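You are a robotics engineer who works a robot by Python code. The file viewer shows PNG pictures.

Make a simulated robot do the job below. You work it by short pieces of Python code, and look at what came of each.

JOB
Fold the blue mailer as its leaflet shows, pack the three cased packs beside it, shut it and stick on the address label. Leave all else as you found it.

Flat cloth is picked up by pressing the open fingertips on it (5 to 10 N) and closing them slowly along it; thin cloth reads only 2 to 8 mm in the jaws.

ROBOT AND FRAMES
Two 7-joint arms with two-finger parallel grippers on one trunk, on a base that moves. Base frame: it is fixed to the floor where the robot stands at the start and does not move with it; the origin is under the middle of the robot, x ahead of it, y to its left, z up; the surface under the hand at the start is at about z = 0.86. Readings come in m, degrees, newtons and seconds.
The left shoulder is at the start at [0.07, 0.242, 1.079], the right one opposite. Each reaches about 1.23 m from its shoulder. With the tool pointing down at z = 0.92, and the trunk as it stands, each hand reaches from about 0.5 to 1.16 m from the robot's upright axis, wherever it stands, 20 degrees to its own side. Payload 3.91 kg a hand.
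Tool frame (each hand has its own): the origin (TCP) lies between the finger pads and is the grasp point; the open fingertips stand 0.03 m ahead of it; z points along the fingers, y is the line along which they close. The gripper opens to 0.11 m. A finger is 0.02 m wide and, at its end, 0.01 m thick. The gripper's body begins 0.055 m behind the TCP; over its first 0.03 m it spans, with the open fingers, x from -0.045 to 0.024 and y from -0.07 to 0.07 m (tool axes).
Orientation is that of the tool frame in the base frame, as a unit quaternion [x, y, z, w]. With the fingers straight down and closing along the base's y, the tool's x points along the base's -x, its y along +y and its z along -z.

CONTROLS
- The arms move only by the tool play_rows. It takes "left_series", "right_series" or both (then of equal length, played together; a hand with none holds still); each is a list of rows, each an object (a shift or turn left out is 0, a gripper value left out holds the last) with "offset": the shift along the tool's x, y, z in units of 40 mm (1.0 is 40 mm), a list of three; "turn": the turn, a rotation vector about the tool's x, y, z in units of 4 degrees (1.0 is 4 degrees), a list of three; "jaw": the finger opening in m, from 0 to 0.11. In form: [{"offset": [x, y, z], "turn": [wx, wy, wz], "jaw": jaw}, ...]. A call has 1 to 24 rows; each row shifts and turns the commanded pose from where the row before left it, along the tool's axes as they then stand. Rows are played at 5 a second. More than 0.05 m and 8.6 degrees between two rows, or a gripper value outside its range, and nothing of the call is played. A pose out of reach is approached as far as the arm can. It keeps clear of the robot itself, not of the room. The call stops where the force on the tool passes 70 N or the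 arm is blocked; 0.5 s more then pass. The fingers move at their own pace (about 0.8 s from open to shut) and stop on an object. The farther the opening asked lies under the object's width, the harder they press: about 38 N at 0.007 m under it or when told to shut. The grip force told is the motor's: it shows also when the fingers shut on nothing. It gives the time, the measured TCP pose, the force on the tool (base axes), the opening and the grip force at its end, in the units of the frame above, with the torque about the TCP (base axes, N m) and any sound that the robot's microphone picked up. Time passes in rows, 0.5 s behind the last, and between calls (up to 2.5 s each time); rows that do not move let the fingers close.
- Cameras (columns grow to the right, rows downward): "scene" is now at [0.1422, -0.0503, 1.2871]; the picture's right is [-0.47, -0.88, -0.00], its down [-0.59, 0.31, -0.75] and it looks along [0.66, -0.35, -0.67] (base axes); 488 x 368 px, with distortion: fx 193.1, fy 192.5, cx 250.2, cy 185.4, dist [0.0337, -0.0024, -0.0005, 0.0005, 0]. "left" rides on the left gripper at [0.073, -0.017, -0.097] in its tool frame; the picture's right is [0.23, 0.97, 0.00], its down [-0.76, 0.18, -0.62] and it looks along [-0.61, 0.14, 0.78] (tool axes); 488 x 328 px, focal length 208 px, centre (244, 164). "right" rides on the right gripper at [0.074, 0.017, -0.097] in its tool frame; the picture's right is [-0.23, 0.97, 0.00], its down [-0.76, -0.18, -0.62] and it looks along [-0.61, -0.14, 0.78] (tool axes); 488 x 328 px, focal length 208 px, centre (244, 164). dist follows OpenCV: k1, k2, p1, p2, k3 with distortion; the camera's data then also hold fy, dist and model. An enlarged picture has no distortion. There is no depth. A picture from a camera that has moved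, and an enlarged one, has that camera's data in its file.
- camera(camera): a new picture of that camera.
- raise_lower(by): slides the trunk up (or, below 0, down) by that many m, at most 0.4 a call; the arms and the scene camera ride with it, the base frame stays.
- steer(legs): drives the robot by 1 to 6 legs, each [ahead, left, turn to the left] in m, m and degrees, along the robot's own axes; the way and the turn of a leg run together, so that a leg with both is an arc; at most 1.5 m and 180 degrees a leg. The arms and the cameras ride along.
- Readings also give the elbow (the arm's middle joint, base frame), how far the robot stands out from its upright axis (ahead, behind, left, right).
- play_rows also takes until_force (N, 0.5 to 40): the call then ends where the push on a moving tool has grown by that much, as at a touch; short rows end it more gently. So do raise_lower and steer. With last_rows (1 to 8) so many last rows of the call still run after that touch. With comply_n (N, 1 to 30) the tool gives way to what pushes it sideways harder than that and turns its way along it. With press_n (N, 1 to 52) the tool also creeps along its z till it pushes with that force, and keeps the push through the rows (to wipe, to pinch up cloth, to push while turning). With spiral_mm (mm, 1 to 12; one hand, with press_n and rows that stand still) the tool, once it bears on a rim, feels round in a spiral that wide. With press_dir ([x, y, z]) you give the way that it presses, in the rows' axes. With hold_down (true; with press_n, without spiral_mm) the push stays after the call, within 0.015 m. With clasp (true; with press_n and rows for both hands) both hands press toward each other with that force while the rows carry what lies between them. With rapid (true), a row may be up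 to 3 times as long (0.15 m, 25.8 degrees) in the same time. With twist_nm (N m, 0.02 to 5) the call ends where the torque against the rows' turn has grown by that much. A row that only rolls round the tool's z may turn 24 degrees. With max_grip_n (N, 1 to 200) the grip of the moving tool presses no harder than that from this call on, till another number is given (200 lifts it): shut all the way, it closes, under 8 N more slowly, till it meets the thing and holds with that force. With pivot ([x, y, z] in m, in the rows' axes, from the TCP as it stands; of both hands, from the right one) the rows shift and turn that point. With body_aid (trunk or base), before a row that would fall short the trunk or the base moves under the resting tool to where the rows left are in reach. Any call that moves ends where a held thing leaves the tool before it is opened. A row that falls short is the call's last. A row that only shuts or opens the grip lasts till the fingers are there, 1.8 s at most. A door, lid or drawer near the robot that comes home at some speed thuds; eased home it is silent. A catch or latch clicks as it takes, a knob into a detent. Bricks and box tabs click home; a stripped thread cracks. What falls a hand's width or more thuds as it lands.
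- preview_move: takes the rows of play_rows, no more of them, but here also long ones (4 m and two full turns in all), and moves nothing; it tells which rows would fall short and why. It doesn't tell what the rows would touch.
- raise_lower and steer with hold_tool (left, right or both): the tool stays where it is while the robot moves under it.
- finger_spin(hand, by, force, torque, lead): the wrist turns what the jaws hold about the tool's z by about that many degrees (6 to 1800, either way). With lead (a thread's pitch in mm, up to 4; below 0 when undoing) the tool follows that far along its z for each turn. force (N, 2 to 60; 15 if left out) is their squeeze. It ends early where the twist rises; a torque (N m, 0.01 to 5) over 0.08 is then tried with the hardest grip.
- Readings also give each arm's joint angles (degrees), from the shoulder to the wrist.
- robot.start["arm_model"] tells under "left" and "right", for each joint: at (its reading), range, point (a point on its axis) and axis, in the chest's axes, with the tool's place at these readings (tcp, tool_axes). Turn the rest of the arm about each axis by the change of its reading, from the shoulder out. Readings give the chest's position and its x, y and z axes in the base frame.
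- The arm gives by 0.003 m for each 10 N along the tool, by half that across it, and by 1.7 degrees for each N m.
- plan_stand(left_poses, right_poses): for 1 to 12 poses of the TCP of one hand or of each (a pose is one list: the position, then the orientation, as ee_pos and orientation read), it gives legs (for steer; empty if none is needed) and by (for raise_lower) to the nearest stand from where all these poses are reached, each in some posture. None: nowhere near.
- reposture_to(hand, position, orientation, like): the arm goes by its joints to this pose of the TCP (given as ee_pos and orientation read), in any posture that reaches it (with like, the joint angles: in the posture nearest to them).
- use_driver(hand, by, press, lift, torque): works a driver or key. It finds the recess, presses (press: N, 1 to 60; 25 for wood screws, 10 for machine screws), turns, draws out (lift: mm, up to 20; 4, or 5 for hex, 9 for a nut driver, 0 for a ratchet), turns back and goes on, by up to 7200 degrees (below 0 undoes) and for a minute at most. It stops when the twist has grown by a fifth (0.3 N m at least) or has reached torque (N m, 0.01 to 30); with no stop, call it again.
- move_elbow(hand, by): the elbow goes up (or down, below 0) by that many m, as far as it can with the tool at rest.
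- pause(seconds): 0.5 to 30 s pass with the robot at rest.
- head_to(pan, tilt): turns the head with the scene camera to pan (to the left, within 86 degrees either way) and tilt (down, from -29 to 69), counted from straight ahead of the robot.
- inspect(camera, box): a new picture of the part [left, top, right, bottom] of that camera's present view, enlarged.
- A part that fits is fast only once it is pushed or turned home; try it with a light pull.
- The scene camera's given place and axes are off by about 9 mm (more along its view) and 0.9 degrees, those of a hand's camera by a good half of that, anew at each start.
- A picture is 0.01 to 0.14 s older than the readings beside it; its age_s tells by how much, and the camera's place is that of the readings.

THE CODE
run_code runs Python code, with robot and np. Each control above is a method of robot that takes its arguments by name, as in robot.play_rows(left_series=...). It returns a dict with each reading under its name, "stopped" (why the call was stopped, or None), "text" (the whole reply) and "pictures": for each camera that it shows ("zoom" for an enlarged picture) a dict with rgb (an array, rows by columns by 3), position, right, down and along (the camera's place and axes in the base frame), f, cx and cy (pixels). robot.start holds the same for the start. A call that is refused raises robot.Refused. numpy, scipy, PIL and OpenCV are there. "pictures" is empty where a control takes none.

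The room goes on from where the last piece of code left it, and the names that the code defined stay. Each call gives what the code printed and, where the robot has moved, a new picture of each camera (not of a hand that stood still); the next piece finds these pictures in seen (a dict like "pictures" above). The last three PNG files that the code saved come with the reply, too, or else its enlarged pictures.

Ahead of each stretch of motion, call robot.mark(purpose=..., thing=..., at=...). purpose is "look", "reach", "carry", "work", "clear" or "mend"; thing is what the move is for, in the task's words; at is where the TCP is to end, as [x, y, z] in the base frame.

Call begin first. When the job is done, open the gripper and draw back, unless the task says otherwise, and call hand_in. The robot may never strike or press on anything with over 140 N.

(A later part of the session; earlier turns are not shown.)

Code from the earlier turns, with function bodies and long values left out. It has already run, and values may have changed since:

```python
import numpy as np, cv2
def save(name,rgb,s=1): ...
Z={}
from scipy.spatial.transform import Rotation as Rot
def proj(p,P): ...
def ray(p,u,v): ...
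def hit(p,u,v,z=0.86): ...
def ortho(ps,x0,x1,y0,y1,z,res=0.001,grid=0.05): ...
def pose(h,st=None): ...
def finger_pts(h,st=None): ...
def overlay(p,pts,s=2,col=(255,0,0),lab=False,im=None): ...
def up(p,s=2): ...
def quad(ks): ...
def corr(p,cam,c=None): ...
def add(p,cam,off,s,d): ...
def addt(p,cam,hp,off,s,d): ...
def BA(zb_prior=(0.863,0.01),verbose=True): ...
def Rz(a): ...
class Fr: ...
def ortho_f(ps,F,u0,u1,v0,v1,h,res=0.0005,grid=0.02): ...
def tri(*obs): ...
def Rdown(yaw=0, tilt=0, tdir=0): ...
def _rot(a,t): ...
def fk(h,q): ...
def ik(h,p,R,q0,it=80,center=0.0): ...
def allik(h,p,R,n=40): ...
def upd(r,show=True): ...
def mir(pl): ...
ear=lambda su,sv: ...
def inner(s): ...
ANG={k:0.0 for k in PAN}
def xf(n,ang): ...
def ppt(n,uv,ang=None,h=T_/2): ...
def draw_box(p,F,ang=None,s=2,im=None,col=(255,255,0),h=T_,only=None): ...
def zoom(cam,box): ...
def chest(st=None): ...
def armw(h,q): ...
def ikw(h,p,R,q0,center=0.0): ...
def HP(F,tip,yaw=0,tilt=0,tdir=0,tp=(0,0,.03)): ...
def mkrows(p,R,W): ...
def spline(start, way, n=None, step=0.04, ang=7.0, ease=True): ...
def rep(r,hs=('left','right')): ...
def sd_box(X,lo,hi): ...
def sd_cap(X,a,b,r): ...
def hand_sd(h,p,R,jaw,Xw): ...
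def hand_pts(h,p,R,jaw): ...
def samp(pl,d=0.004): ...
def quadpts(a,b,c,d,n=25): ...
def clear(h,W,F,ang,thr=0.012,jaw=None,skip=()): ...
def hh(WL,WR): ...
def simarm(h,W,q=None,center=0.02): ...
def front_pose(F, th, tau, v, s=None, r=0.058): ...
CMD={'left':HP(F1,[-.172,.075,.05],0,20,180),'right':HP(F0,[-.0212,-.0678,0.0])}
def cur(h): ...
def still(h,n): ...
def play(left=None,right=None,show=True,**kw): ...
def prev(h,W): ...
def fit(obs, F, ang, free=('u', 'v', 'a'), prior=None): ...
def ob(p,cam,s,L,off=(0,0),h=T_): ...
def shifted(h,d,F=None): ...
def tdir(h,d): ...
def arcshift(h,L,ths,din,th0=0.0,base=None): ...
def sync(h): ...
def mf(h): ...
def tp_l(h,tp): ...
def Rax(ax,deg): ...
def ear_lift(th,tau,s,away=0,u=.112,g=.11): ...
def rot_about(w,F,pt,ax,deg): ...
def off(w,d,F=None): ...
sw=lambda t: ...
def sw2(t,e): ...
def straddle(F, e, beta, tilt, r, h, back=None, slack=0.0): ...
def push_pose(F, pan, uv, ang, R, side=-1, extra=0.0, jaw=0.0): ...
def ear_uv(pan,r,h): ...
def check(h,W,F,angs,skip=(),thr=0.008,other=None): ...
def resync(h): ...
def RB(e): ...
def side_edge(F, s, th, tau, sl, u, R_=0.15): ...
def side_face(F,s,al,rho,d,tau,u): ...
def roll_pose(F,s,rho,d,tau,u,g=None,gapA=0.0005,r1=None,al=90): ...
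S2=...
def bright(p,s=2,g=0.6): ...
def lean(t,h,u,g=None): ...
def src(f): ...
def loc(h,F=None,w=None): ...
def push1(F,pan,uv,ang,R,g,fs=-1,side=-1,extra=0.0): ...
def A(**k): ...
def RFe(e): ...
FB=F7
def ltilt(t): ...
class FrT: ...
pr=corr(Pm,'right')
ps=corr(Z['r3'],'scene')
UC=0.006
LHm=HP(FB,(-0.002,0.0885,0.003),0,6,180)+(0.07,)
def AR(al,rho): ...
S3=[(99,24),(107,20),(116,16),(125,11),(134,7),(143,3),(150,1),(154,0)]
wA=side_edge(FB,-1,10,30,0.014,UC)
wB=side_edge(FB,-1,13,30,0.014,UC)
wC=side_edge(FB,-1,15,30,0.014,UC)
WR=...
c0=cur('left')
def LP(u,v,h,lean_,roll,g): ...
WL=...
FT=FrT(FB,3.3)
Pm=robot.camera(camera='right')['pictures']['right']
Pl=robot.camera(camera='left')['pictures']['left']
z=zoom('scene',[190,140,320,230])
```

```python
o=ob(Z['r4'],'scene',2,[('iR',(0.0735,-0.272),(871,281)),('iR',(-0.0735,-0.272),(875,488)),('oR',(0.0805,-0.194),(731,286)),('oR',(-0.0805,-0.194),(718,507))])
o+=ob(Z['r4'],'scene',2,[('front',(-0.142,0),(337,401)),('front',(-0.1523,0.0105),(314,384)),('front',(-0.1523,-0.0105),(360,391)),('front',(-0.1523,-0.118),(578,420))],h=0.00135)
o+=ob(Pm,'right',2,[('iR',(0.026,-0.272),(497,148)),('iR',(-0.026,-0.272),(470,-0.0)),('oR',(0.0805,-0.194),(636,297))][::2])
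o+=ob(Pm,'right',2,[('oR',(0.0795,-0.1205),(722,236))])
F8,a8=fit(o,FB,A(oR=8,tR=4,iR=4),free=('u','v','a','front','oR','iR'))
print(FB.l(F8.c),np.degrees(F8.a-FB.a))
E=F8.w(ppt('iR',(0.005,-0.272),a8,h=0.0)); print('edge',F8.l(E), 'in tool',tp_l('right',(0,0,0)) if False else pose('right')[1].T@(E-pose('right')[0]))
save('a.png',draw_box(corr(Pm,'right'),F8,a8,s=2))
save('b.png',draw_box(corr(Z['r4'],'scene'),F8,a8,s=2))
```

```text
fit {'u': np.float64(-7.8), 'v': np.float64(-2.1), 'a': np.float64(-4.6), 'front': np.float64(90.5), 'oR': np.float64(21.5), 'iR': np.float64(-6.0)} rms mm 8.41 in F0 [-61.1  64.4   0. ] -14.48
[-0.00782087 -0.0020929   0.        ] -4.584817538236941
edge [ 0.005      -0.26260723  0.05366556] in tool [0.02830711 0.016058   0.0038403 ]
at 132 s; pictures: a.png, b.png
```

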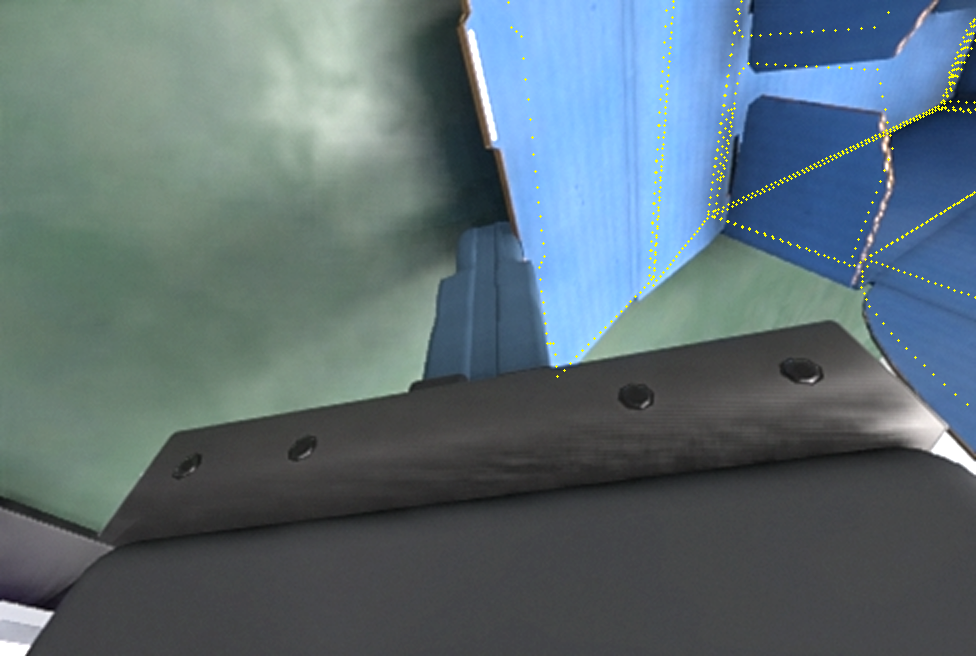

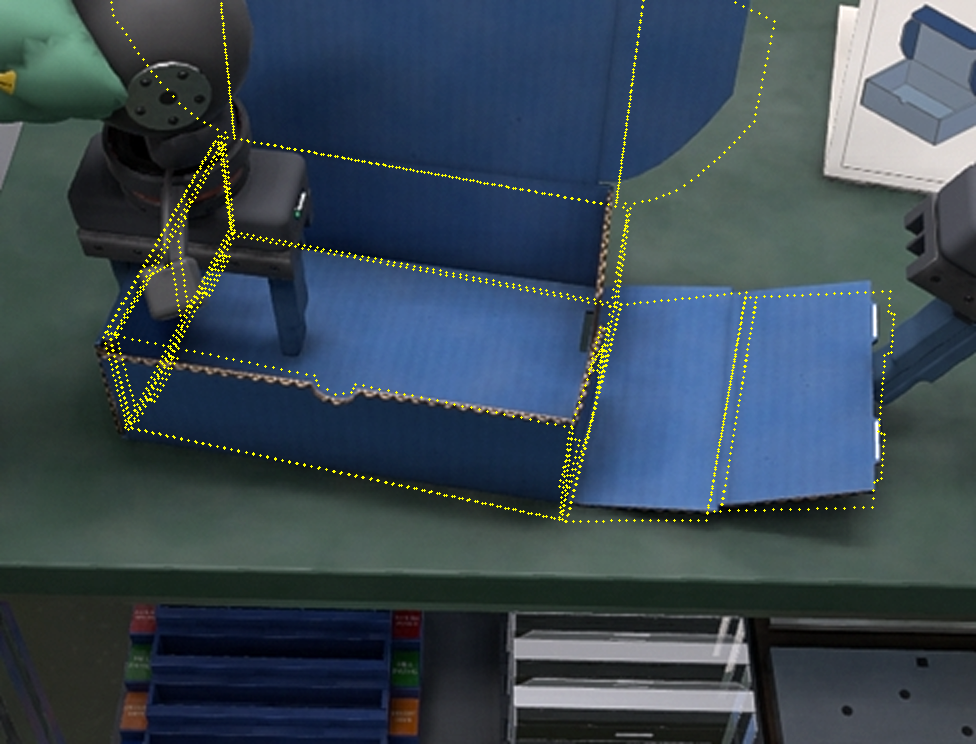

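```python
o=ob(Z['r4'],'scene',2,[('iR',(0.0735,-0.272),(871,281)),('iR',(-0.0735,-0.272),(875,488)),('oR',(0.0805,-0.194),(731,286)),('oR',(-0.0805,-0.194),(718,507))])
o+=ob(Z['r4'],'scene',2,[('front',(-0.142,0),(337,401)),('front',(-0.1523,0.0105),(314,384)),('front',(-0.1523,-0.0105),(360,391)),('front',(-0.1523,-0.118),(578,420))],h=0.00135)
o+=ob(Pm,'right',2,[('iR',(-0.026,-0.272),(500,148)),('oR',(0.0805,-0.194),(636,297)),('oR',(0.0795,-0.1205),(722,236))])
F8,a8=fit(o,FB,A(oR=8,tR=4,iR=4),free=('u','v','a','front','oR','iR'))
print(FB.l(F8.c),np.degrees(F8.a-FB.a))
E=F8.w(ppt('iR',(0.005,-0.272),a8,h=0.0)); print('edge',F8.l(E), 'in tool',pose('right')[1].T@(E-pose('right')[0]))
save('a.png',draw_box(corr(Pm,'right'),F8,a8,s=2))
save('b.png',draw_box(corr(Z['r4'],'scene'),F8,a8,s=2))
```

```text
fit {'u': np.float64(-3.2), 'v': np.float64(3.2), 'a': np.float64(0.1), 'front': np.float64(84.8), 'oR': np.float64(7.7), 'iR': np.float64(8.6)} rms mm 0.84 in F0 [-55.6  68.8   0. ] -9.76
[-0.00321212  0.0031974   0.        ] 0.12912084403532678
edge [ 0.005      -0.26725483  0.03594755] in tool [0.00211496 0.00769097 0.01950384]
at 132 s; pictures: a.png, b.png
```

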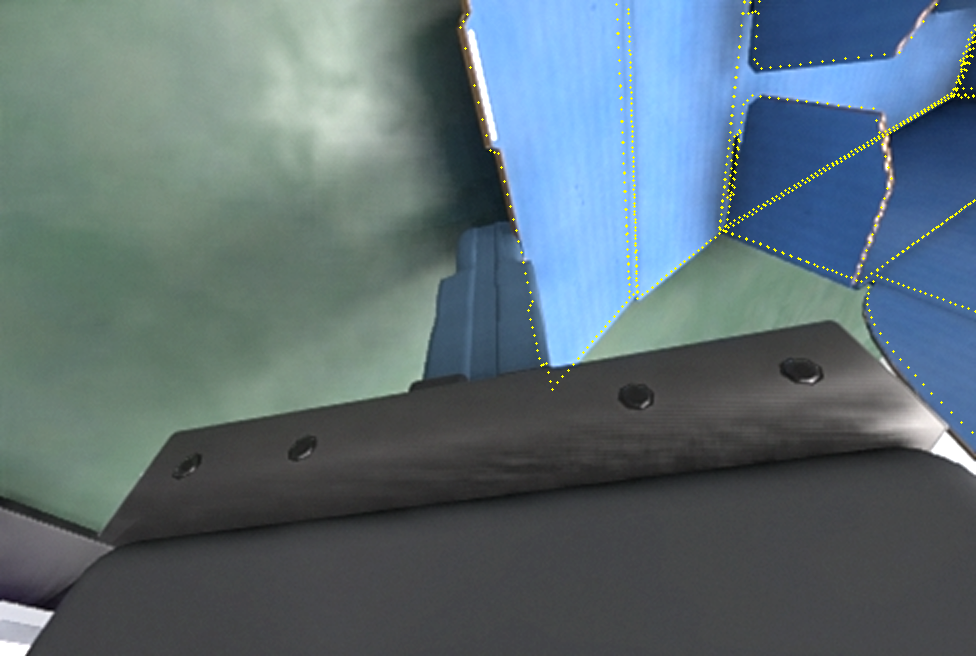

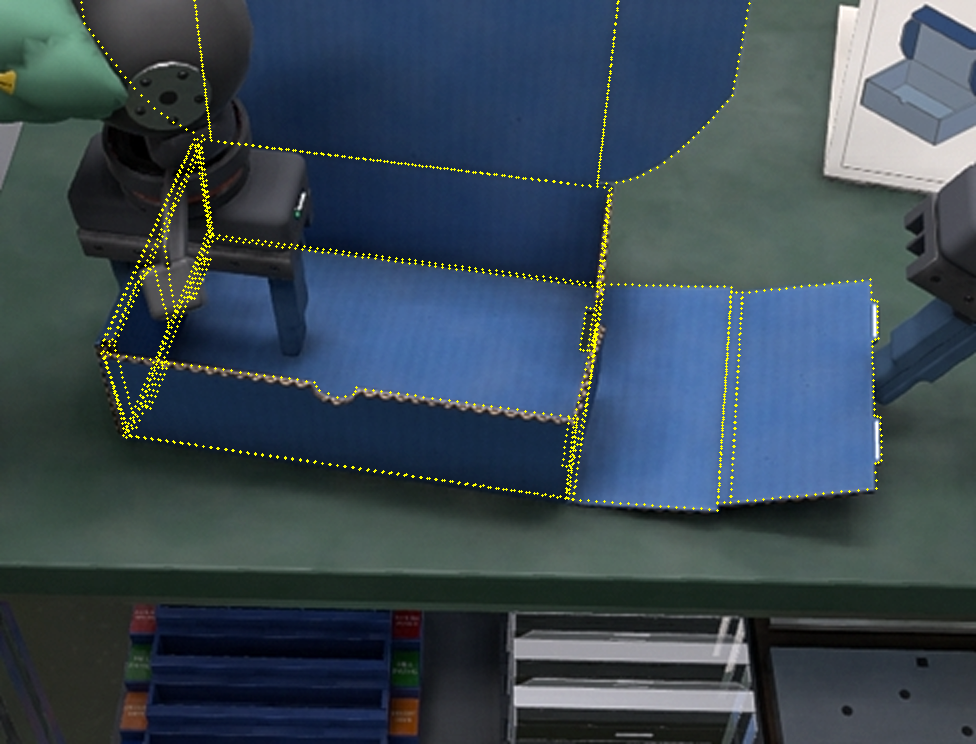

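```python
FB=F8; ANG.update(front=a8['front'])
resync('right')
K=[side_edge(FB,-1,th,tau,0.015,UC,0.149) for th,tau in ((22,33),(32,35),(45,33),(57,30))]
AA=[A(oR=th) for th in (22,32,45,57)]
for al,rho,tau in ((63,10,30),(74,10,29),(83,10,27),(89,10,26),(90,15,25)):
    w,a=side_face(FB,-1,al,rho,0.059,tau,UC); K.append(w); AA.append(a)
W=spline(cur('right'),K,step=0.018,ang=5)
print(len(W),loc('right',w=cur('right'))[0]); 
for w in W: print(loc('right',w=w)[0],end=' ')
prev('right',W)
robot.mark(purpose='work',thing="mailer's right side wall",at=[float(x) for x in W[-1][0]])
r=play(right=W)
print(loc('right')[0],loc('left')[0])
Pm=robot.camera(camera='right')['pictures']['right']
z=zoom('scene',[190,140,320,230]); Z['r5']=z
save('a.png',draw_box(corr(Pm,'right'),FB,AA[-1],s=2))
save('b.png',draw_box(corr(z,'scene'),FB,AA[-1],s=2))
```

```text
13 [   6.9 -268.    23. ]
[   6.3 -262.6   32. ] [   5.9 -253.8   48.4] [   6.  -245.1   64.1] [   6.  -235.2   78.1] [   6.  -223.9   90.7] [   6.  -211.1  101.5] [   6.  -198.3  112.9] [   6.  -185.4  125. ] [   6.  -170.   132.3] [   6.  -153.4  137.1] [   6.  -136.8  140.1] [   6.  -119.8  140.9] [   6.  -112.3  140.4] right preview: every row is in reach
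t 135.4 stopped: None
  >> right joints allow a turn about the tool's z of: [90.0, -250.0]
   right tip [   6.  -112.2  138.4] z [ 0.002  0.412 -0.911] F [-0.3 -1.7 -1.5] M [-0.03  0.02 -0.02] gap 0.0001 grip 26.9 q [  94.   48. -102.  118.   92.  -56.   79.] elb [-0.12 -0.68  0.43]
   meas-cmd right [-0.   0.4 -1.9] deg 0.75
[   6.  -112.2  138.4] [ 1.4 85.8  2.3]
at 135 s; pictures: scene, right, a.png, b.png
```

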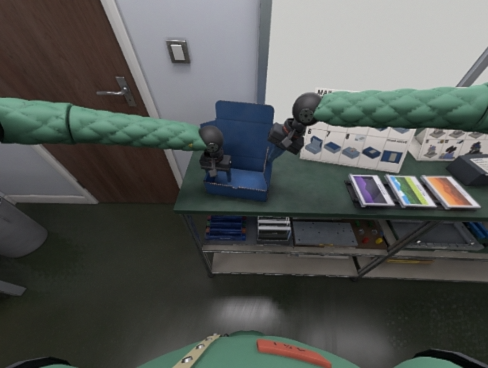

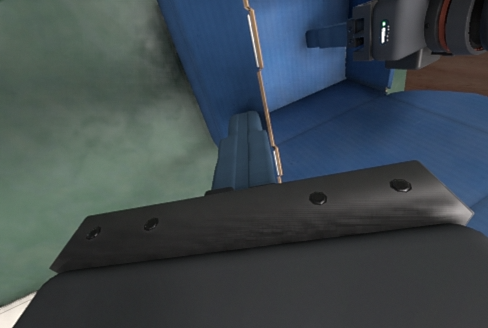

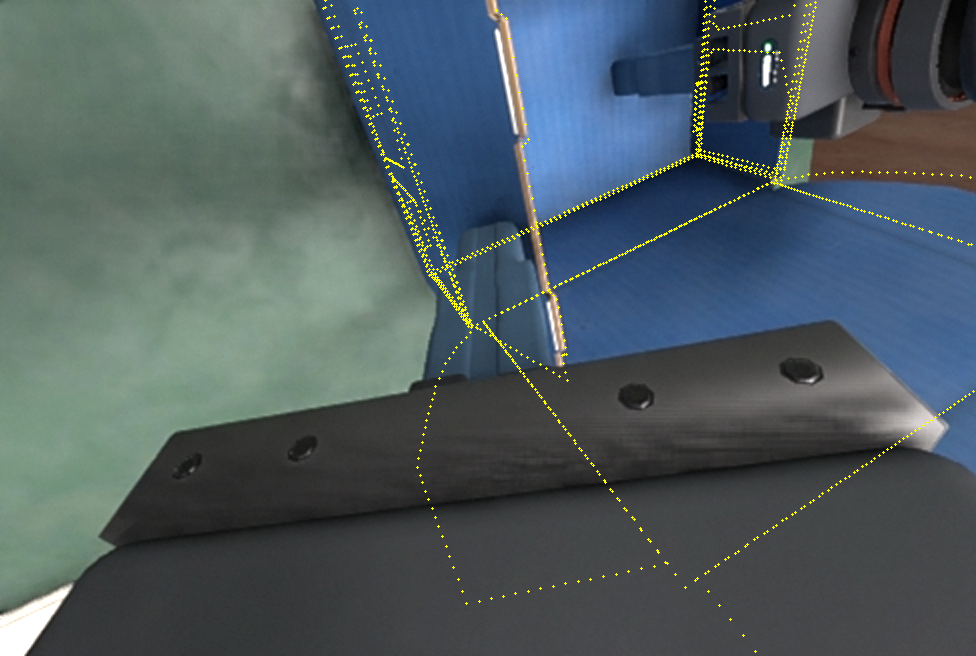

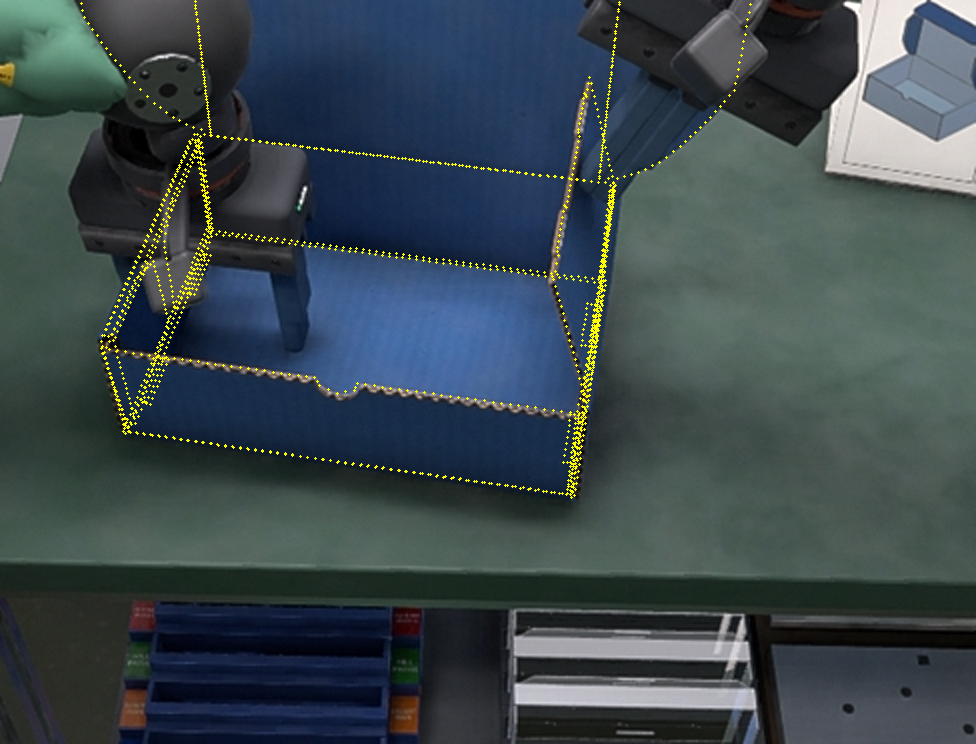

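```python
K=[];AA=[]
for rho,tau,g in S2:
    w,a=roll_pose(FB,-1,rho,0.054,tau,UC,g=g); K.append(w);AA.append(a)
W=[spline(cur('right'),[K[0]],n=2,ease=False)[0][:2]+(0.0,)]+K
prev('right',W)
robot.mark(purpose='work',thing="mailer's right inner wall",at=[float(x) for x in W[-1][0]])
r=play(right=W)
print(loc('right')[0],loc('left')[0])
Pm=robot.camera(camera='right')['pictures']['right']
z=zoom('scene',[190,140,320,230]); Z['r6']=z
save('a.png',draw_box(corr(Pm,'right'),FB,AA[-1],s=2))
save('b.png',draw_box(corr(z,'scene'),FB,AA[-1],s=2))
```

```text
right preview: every row is in reach
t 138.0 stopped: None
  >> right joints allow a turn about the tool's z of: [90.0, -250.0]
   right tip [  7.5 -92.5  60. ] z [ 0.008  0.428 -0.904] F [-0.6 -1.7  1.3] M [0.02 0.03 0.  ] gap 0.0699 grip 1.3 q [  88.   46. -105.  116.   85.  -50.   80.] elb [-0.11 -0.66  0.39]
   meas-cmd right [ 1.3 -0.8 -0.4] deg 0.80
[  7.5 -92.5  60. ] [ 1.4 85.8  2.3]
at 138 s; pictures: scene, right, a.png, b.png
```

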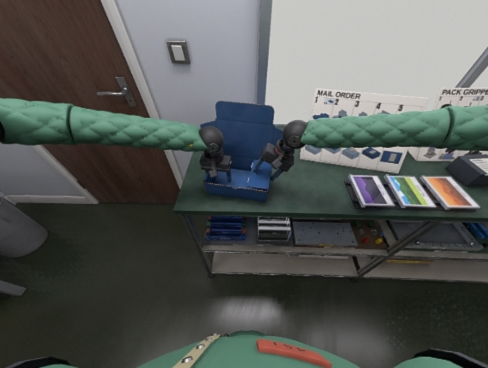

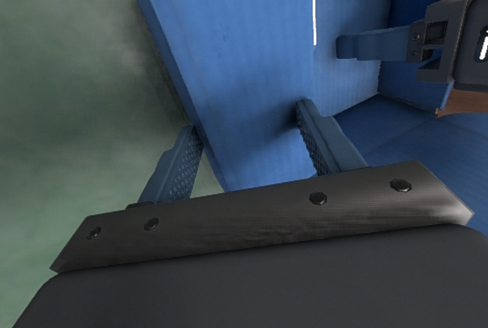

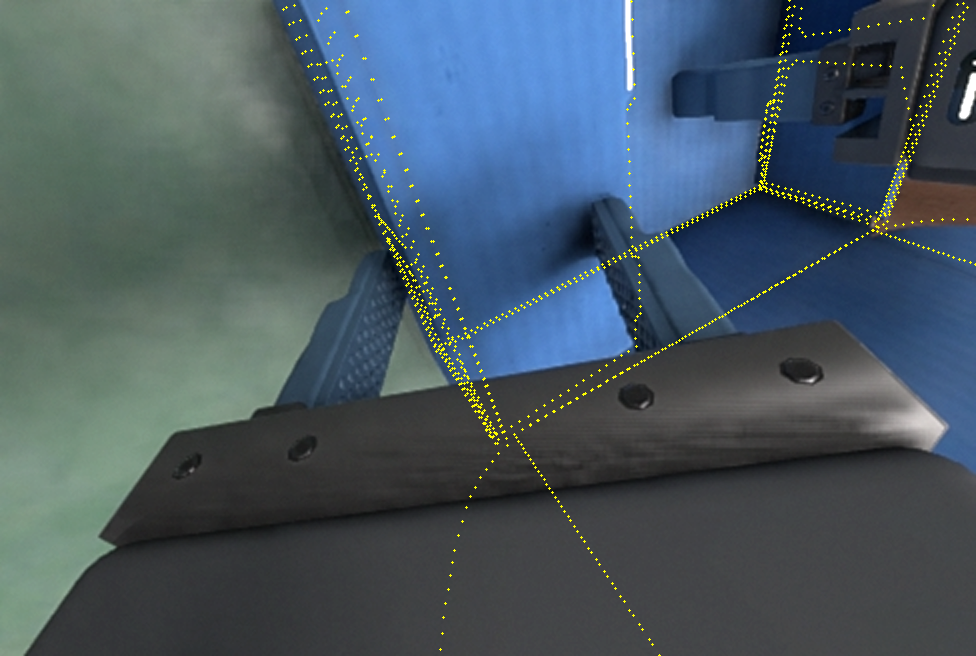

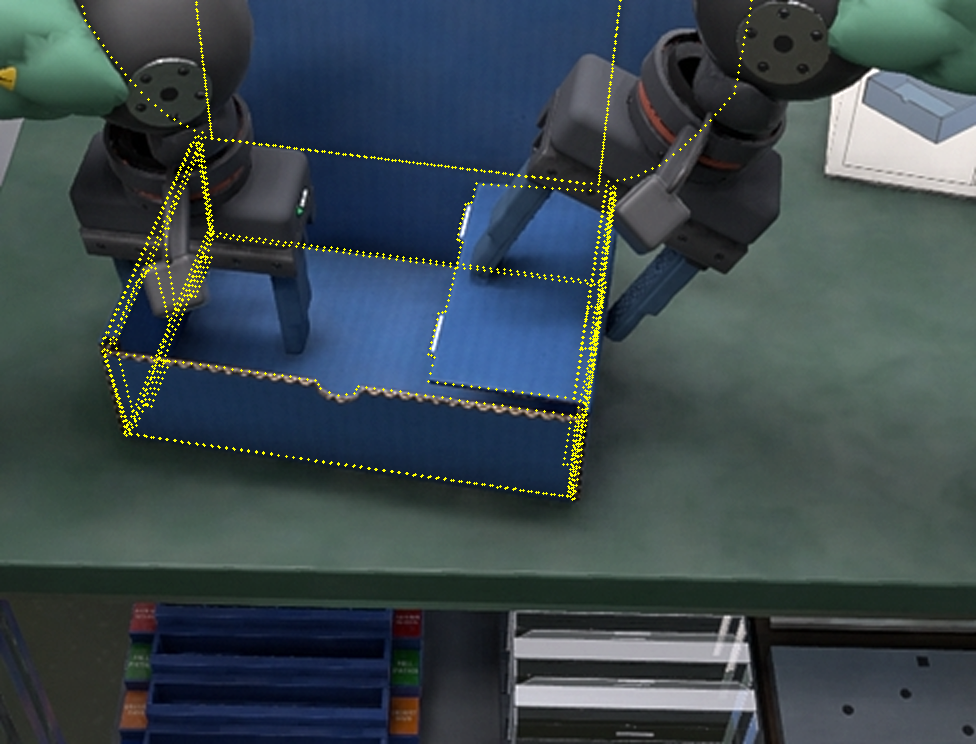

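```python
K=[];AA=[]
for rho,tau,d in ((99,24,.053),(107,20,.053),(116,16,.053),(125,11,.053),(134,7,.053),(143,3,.052),(150,1,.0505),(155,0,.049)):
    r1=min(rho-12,95); w,a=roll_pose(FB,-1,rho,d,tau,UC,r1=r1); K.append(w);AA.append(a)
for g,h in ((0.025,0.031),(0.019,0.0315),(0.013,0.032),(0.0075,0.032),(0.0075,0.032)):
    K.append(HP(FB,(UC,-0.1237+max(g,0.0092)/2,h),0,0,0)+(g,))
for w in K: print(loc('right',w=w)[0],round(w[2],4))
prev('right',K)
robot.mark(purpose='work',thing="mailer's right inner wall",at=[float(x) for x in K[-1][0]])
r=play(right=K)
print(loc('right')[0],loc('left')[0])
Pm=robot.camera(camera='right')['pictures']['right']
z=zoom('scene',[190,140,320,230]); Z['r7']=z
save('a.png',bright(Pm))
save('b.png',up(z,2))
```

```text
[  6.  -91.9  54.7] 0.0667
[  6.  -92.6  49.3] 0.0632
[  6.  -94.1  44.2] 0.0588
[  6.  -96.1  39.9] 0.0535
[  6.  -98.7  35.5] 0.0477
[   6.  -102.    32.5] 0.0408
[   6.  -105.    30.9] 0.0347
[   6.  -107.2   30.4] 0.0303
[   6.  -111.2   31. ] 0.025
[   6.  -114.2   31.5] 0.019
[   6.  -117.2   32. ] 0.013
[   6.  -119.1   32. ] 0.0075
[   6.  -119.1   32. ] 0.0075
right preview: every row is in reach
t 140.7 stopped: None
  >> right joints allow a turn about the tool's z of: [80.0, -250.0]
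   right tip [   6.4 -118.6   33.3] z [-0.     0.002 -1.   ] F [0.7 1.7 6.2] M [ 0.15 -0.2  -0.06] gap 0.0091 grip 13.5 q [  94.   37. -112.  112.   84.  -70.   87.] elb [-0.07 -0.59  0.43]
   meas-cmd right [0.4 0.4 1.3] deg 0.35
[   6.4 -118.6   33.3] [ 1.5 87.2  3.4]
at 141 s; pictures: scene, right, a.png, b.png
```

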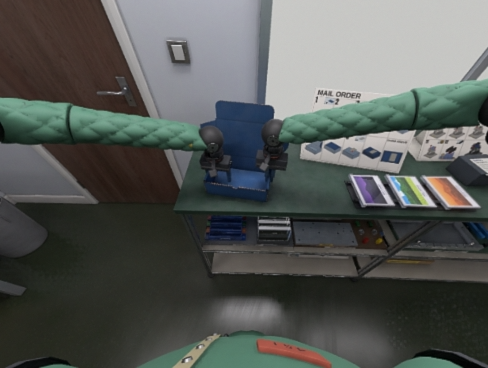

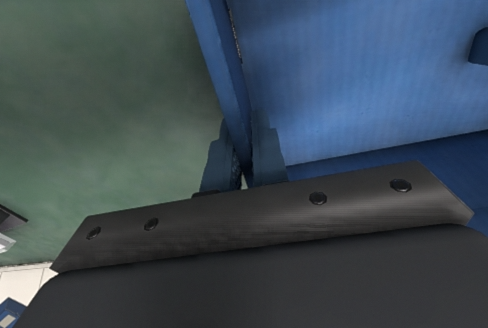

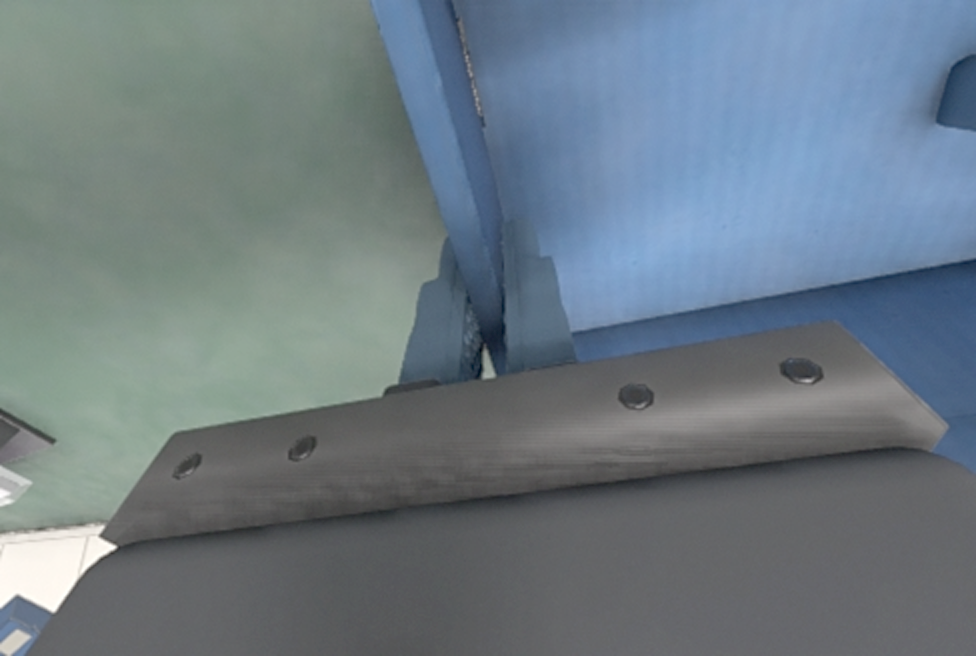

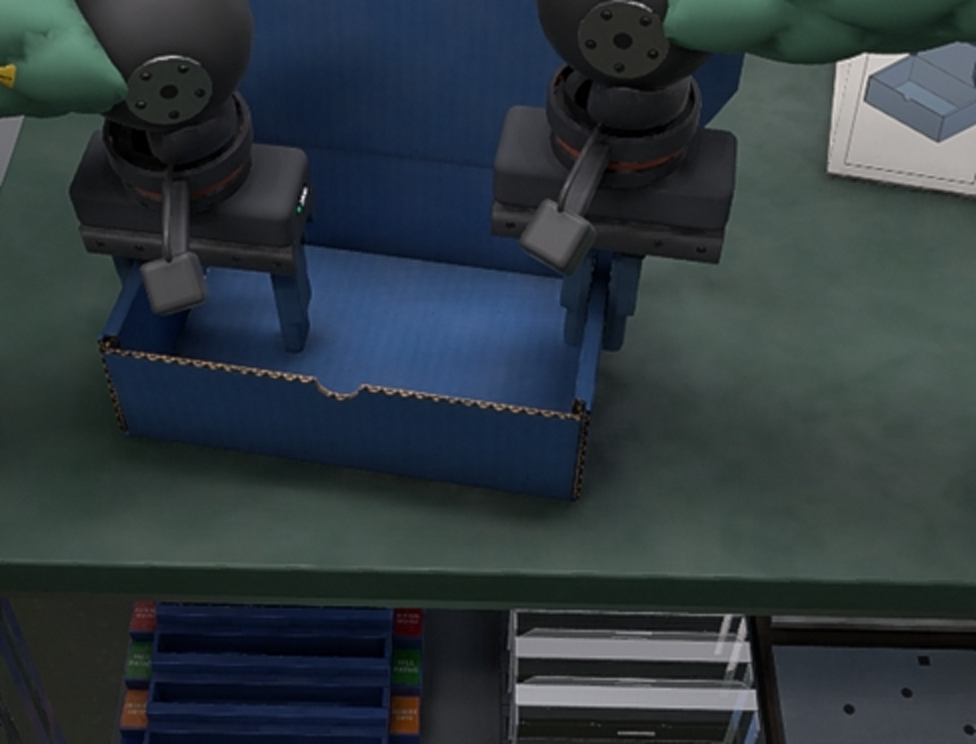

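```python
VR=-0.1189
K=[HP(FB,(u,VR,h),0,t,180)+(0.0075,) for t,h,u in ((6,0.031,0.009),(13,0.029,0.012),(20,0.026,0.015),(26,0.022,0.016),(28,0.018,0.016),(28,0.0135,0.016),(28,0.0135,0.016))]
aa=A(oR=90,tR=90,iR=90,eFR=90,eBR=90)
print(clear('right',K[-1],FB,aa,thr=0.015),hh(cur('left'),K[-1]))
prev('right',K)
robot.mark(purpose='work',thing="mailer's right inner wall tabs",at=[float(x) for x in K[-1][0]])
r=play(right=K)
print(loc('right')[0],loc('left')[0])
Pm=robot.camera(camera='right')['pictures']['right']
z=zoom('scene',[190,140,320,230]); Z['r8']=z
save('a.png',bright(Pm))
save('b.png',up(z,2))
```

```text
{'f+:floor': 6.3, 'f-:floor': 6.5, 'f+:eFR': 1.5, 'f-:eFR': 3.3, 'body:eFR': 2.6, 'f+:eBR': 1.5, 'f-:eBR': 3.3, 'f+:oR': 4.0, 'f-:oR': 0.8, 'body:oR': 1.2, 'f+:tR': -2.5, 'f-:tR': 0.8, 'body:tR': 1.1, 'f+:iR': -2.5, 'f-:iR': 7.3, 'body:iR': 1.1} 88
right preview: every row is in reach
t 142.5 stopped: None
  >> right joints allow a turn about the tool's z of: [150.0, -300.0]
  >> heard: click, click
   right tip [  17.7 -119.4   16.9] z [ 0.47  -0.01  -0.883] F [ 0.8 -0.6 12.1] M [0.03 0.11 0.  ] gap 0.0093 grip 10.9 q [  94.   35. -119.  121.   49.  -73.  109.] elb [-0.07 -0.57  0.43]
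   meas-cmd right [ 1.7 -0.2  3.4] deg 0.58
[  17.7 -119.4   16.9] [ 1.4 86.7  3.3]
at 143 s; pictures: scene, right, a.png, b.png
```

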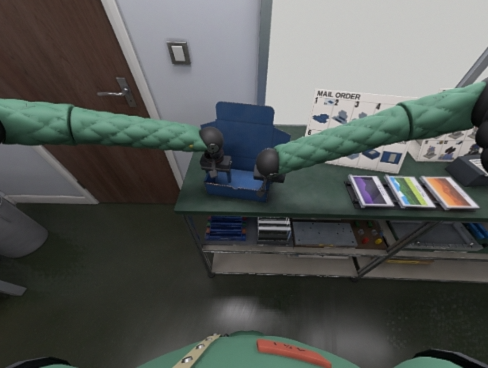

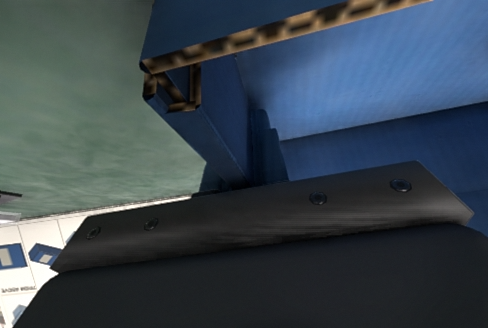

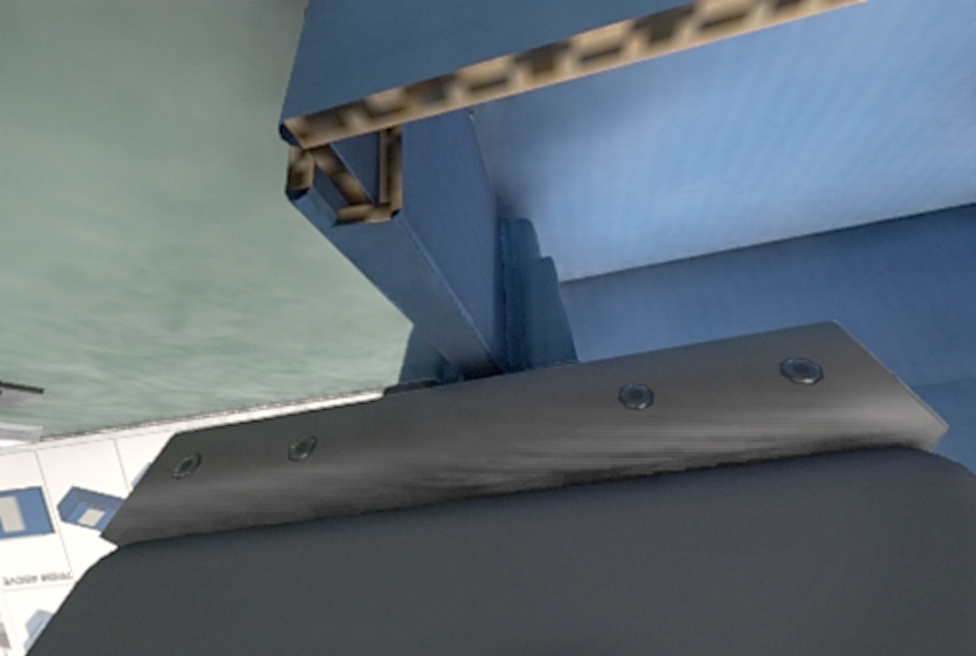

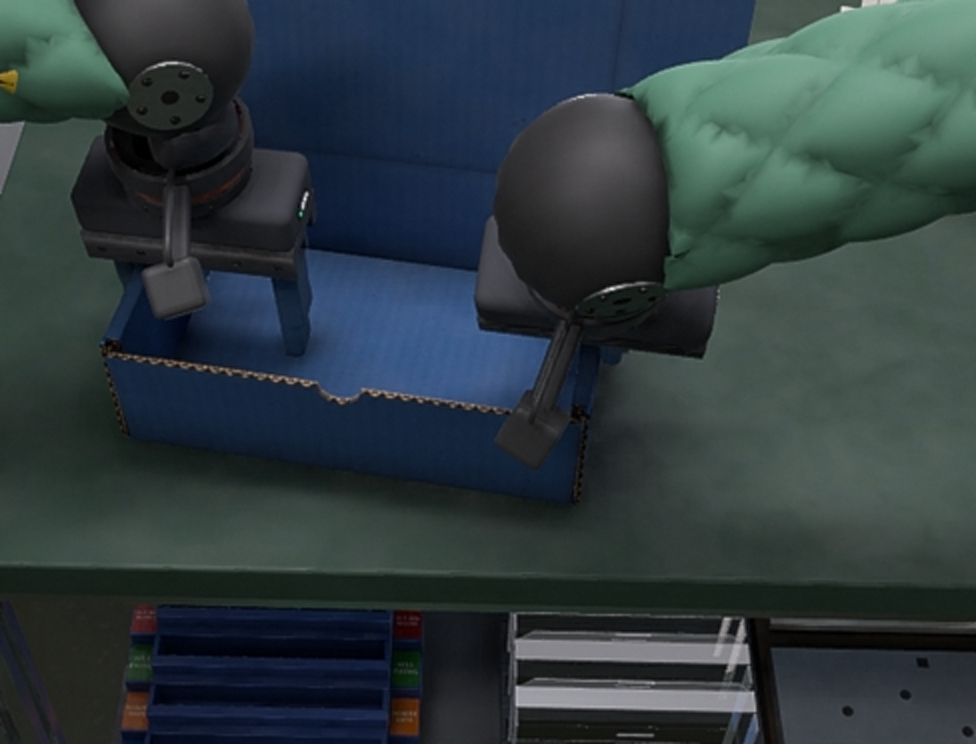

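```python
ANG.update(oR=90,tR=90,iR=90,eFR=90,eBR=90)
Z['k1']=zoom('scene',[340,160,410,220]); Z['k2']=zoom('scene',[380,160,450,220]); Z['k3']=zoom('scene',[415,160,485,220])
print(list(Z.keys()))
for k in ('k1','k2','k3'): save(k+'.png',up(Z[k],2))
```

```text
['blank', 'bl1', 'bl2', 'bl3', 'packs', 'lab', 'lh', 'rh', 'lf', 'rf', 'e1', 'e2', 'e3', 'e4', 'l1', 'l2', 'r1', 'r2', 'lA', 'lB', 'lC', 'rA', 'rB', 'rC', 'sA', 'sB', 'sC', 'p1', 'p2', 'p3', 'lD', 'sD', 'lE', 'rD', 'rE', 'rF', 'rG', 'sE', 's2', 'l2b', 'r2b', 'a', 'b', 'c', 'd', 'r0', 'r3', 'r4', 'r5', 'r6', 'r7', 'r8', 'k1', 'k2', 'k3']
at 143 s; pictures: k1.png, k2.png, k3.png
```

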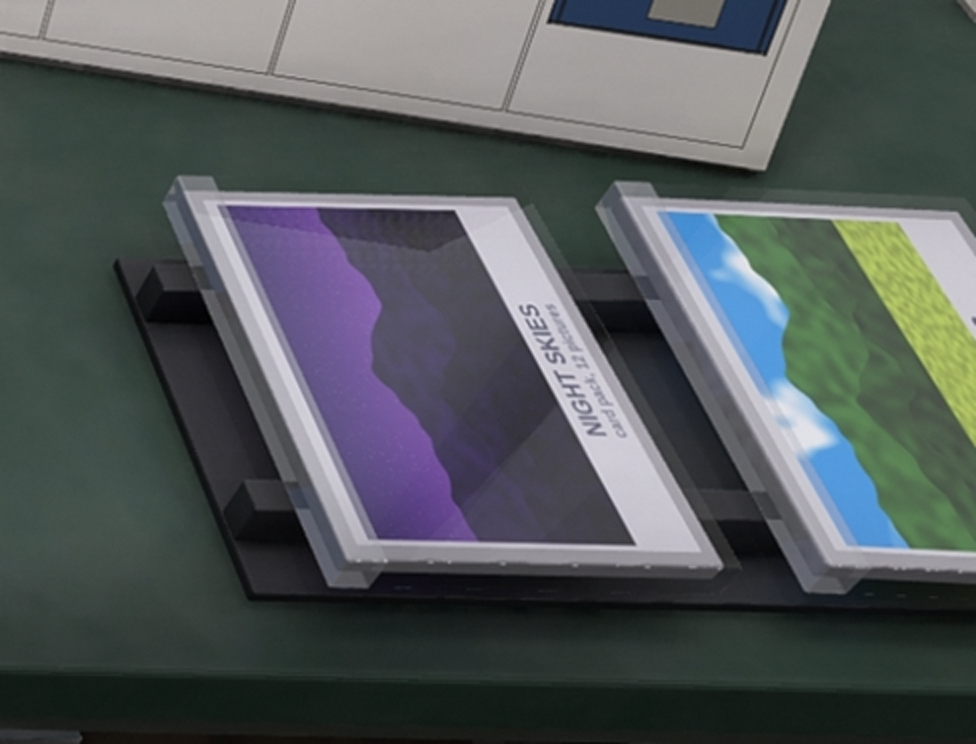

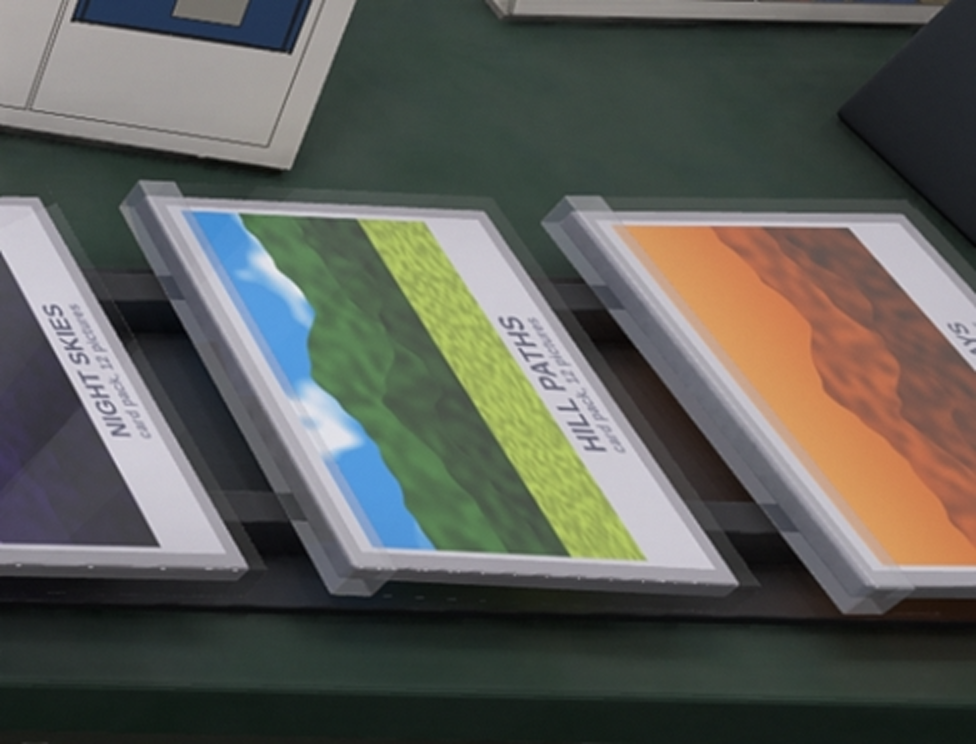

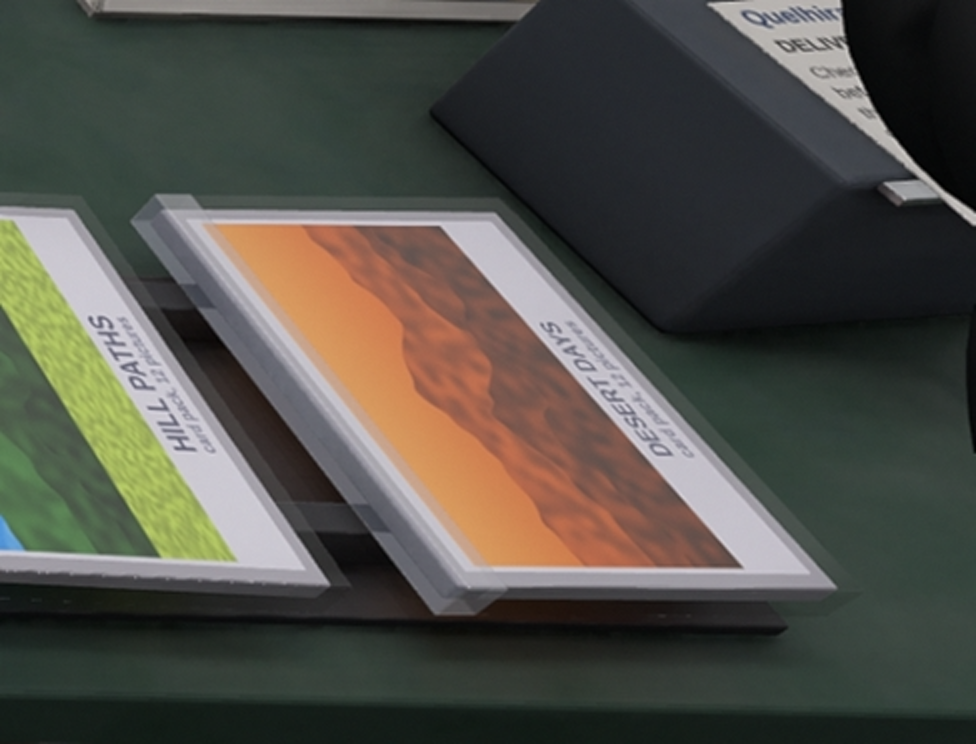

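```python
for k in ('packs','p1','p2','p3','rE','rF','rG','rD','k1'): print(k,np.round(Z[k]['position'],3),np.round(Z[k]['along'],2),round(Z[k]['f']),Z[k]['rgb'].shape)
save('a.png',up(Z['packs'],2)); save('b.png',up(Z['rE'],2)); save('c.png',up(Z['rF'],2))
```

```text
packs [ 0.142 -0.05   1.287] [ 0.66 -0.35 -0.67] 566 (372, 488, 3)
p1 [ 0.142 -0.05   1.287] [ 0.66 -0.35 -0.67] 1196 (372, 488, 3)
p2 [ 0.142 -0.05   1.287] [ 0.66 -0.35 -0.67] 1199 (372, 488, 3)
p3 [ 0.142 -0.05   1.287] [ 0.66 -0.35 -0.67] 1204 (372, 488, 3)
rE [ 0.366 -0.579  1.392] [ 0.61 -0.14 -0.78] 751 (328, 488, 3)
rF [ 0.366 -0.579  1.392] [ 0.61 -0.14 -0.78] 780 (328, 488, 3)
rG [ 0.366 -0.579  1.392] [ 0.61 -0.14 -0.78] 426 (328, 488, 3)
rD [ 0.366 -0.579  1.392] [ 0.61 -0.14 -0.78] 682 (328, 488, 3)
k1 [0.076 0.268 1.476] [ 0.64 -0.15 -0.75] 1206 (372, 488, 3)
at 143 s; pictures: a.png, b.png, c.png
```

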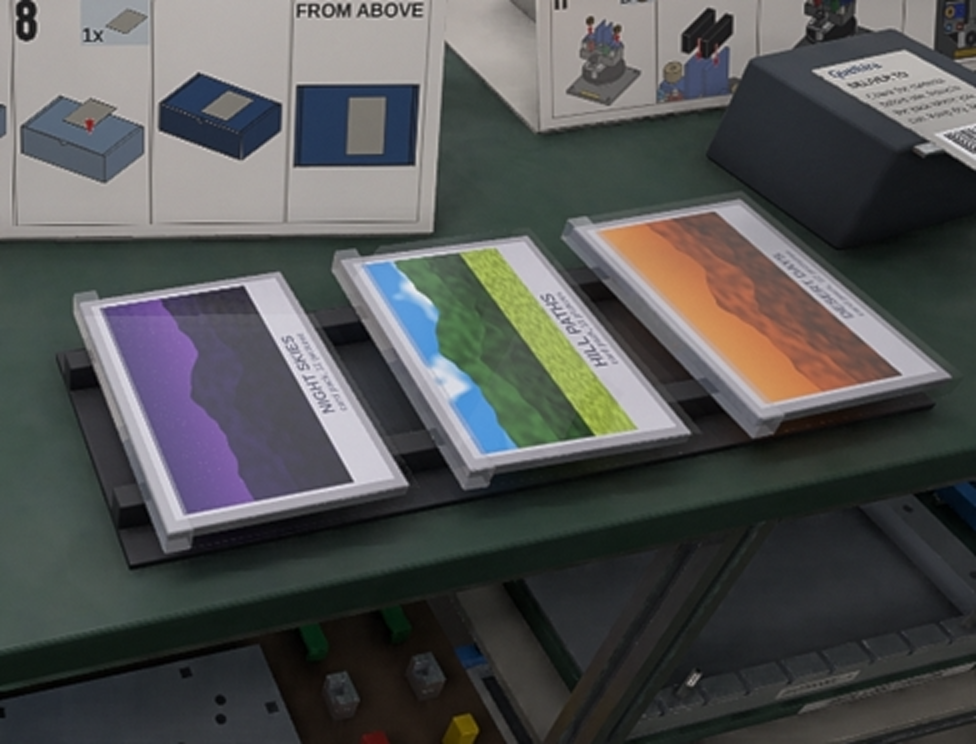

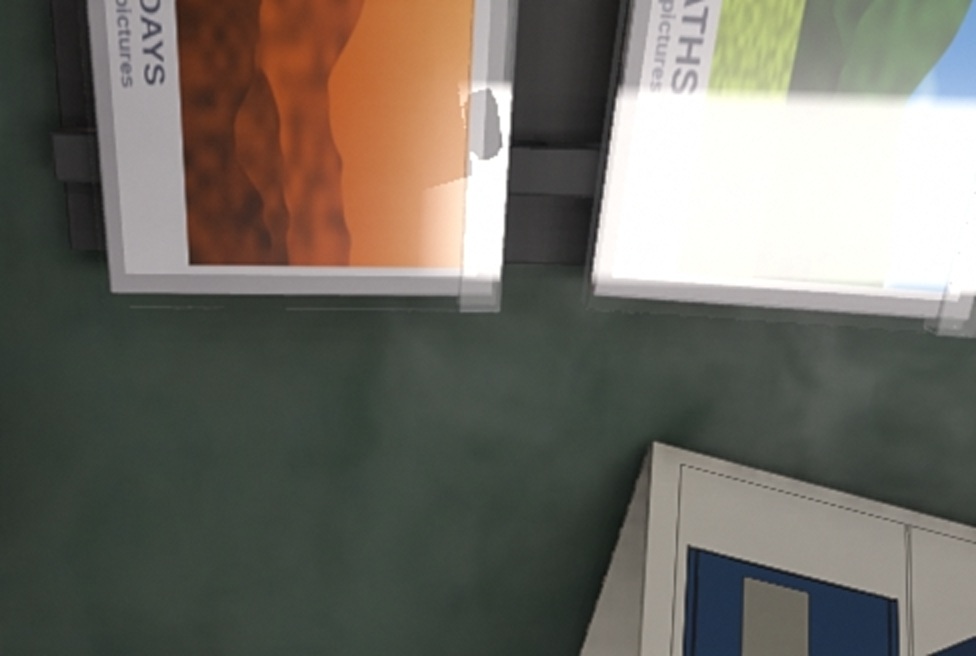

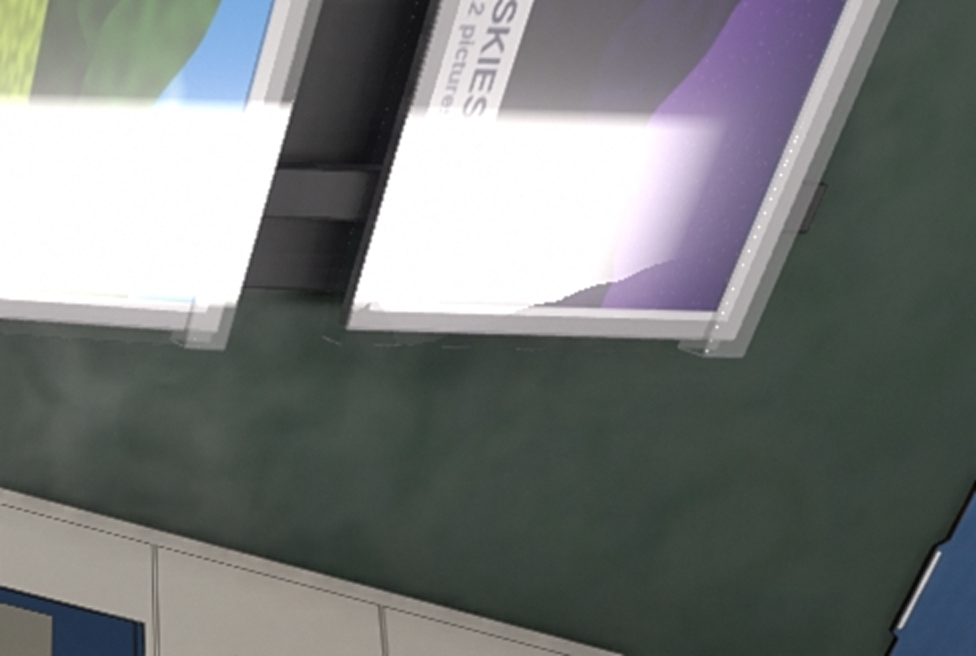

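```python
for k in ('p1','p2','p3'): save(k+'.png',up(Z[k],2))
```

```text
at 143 s; pictures: p1.png, p2.png, p3.png
```

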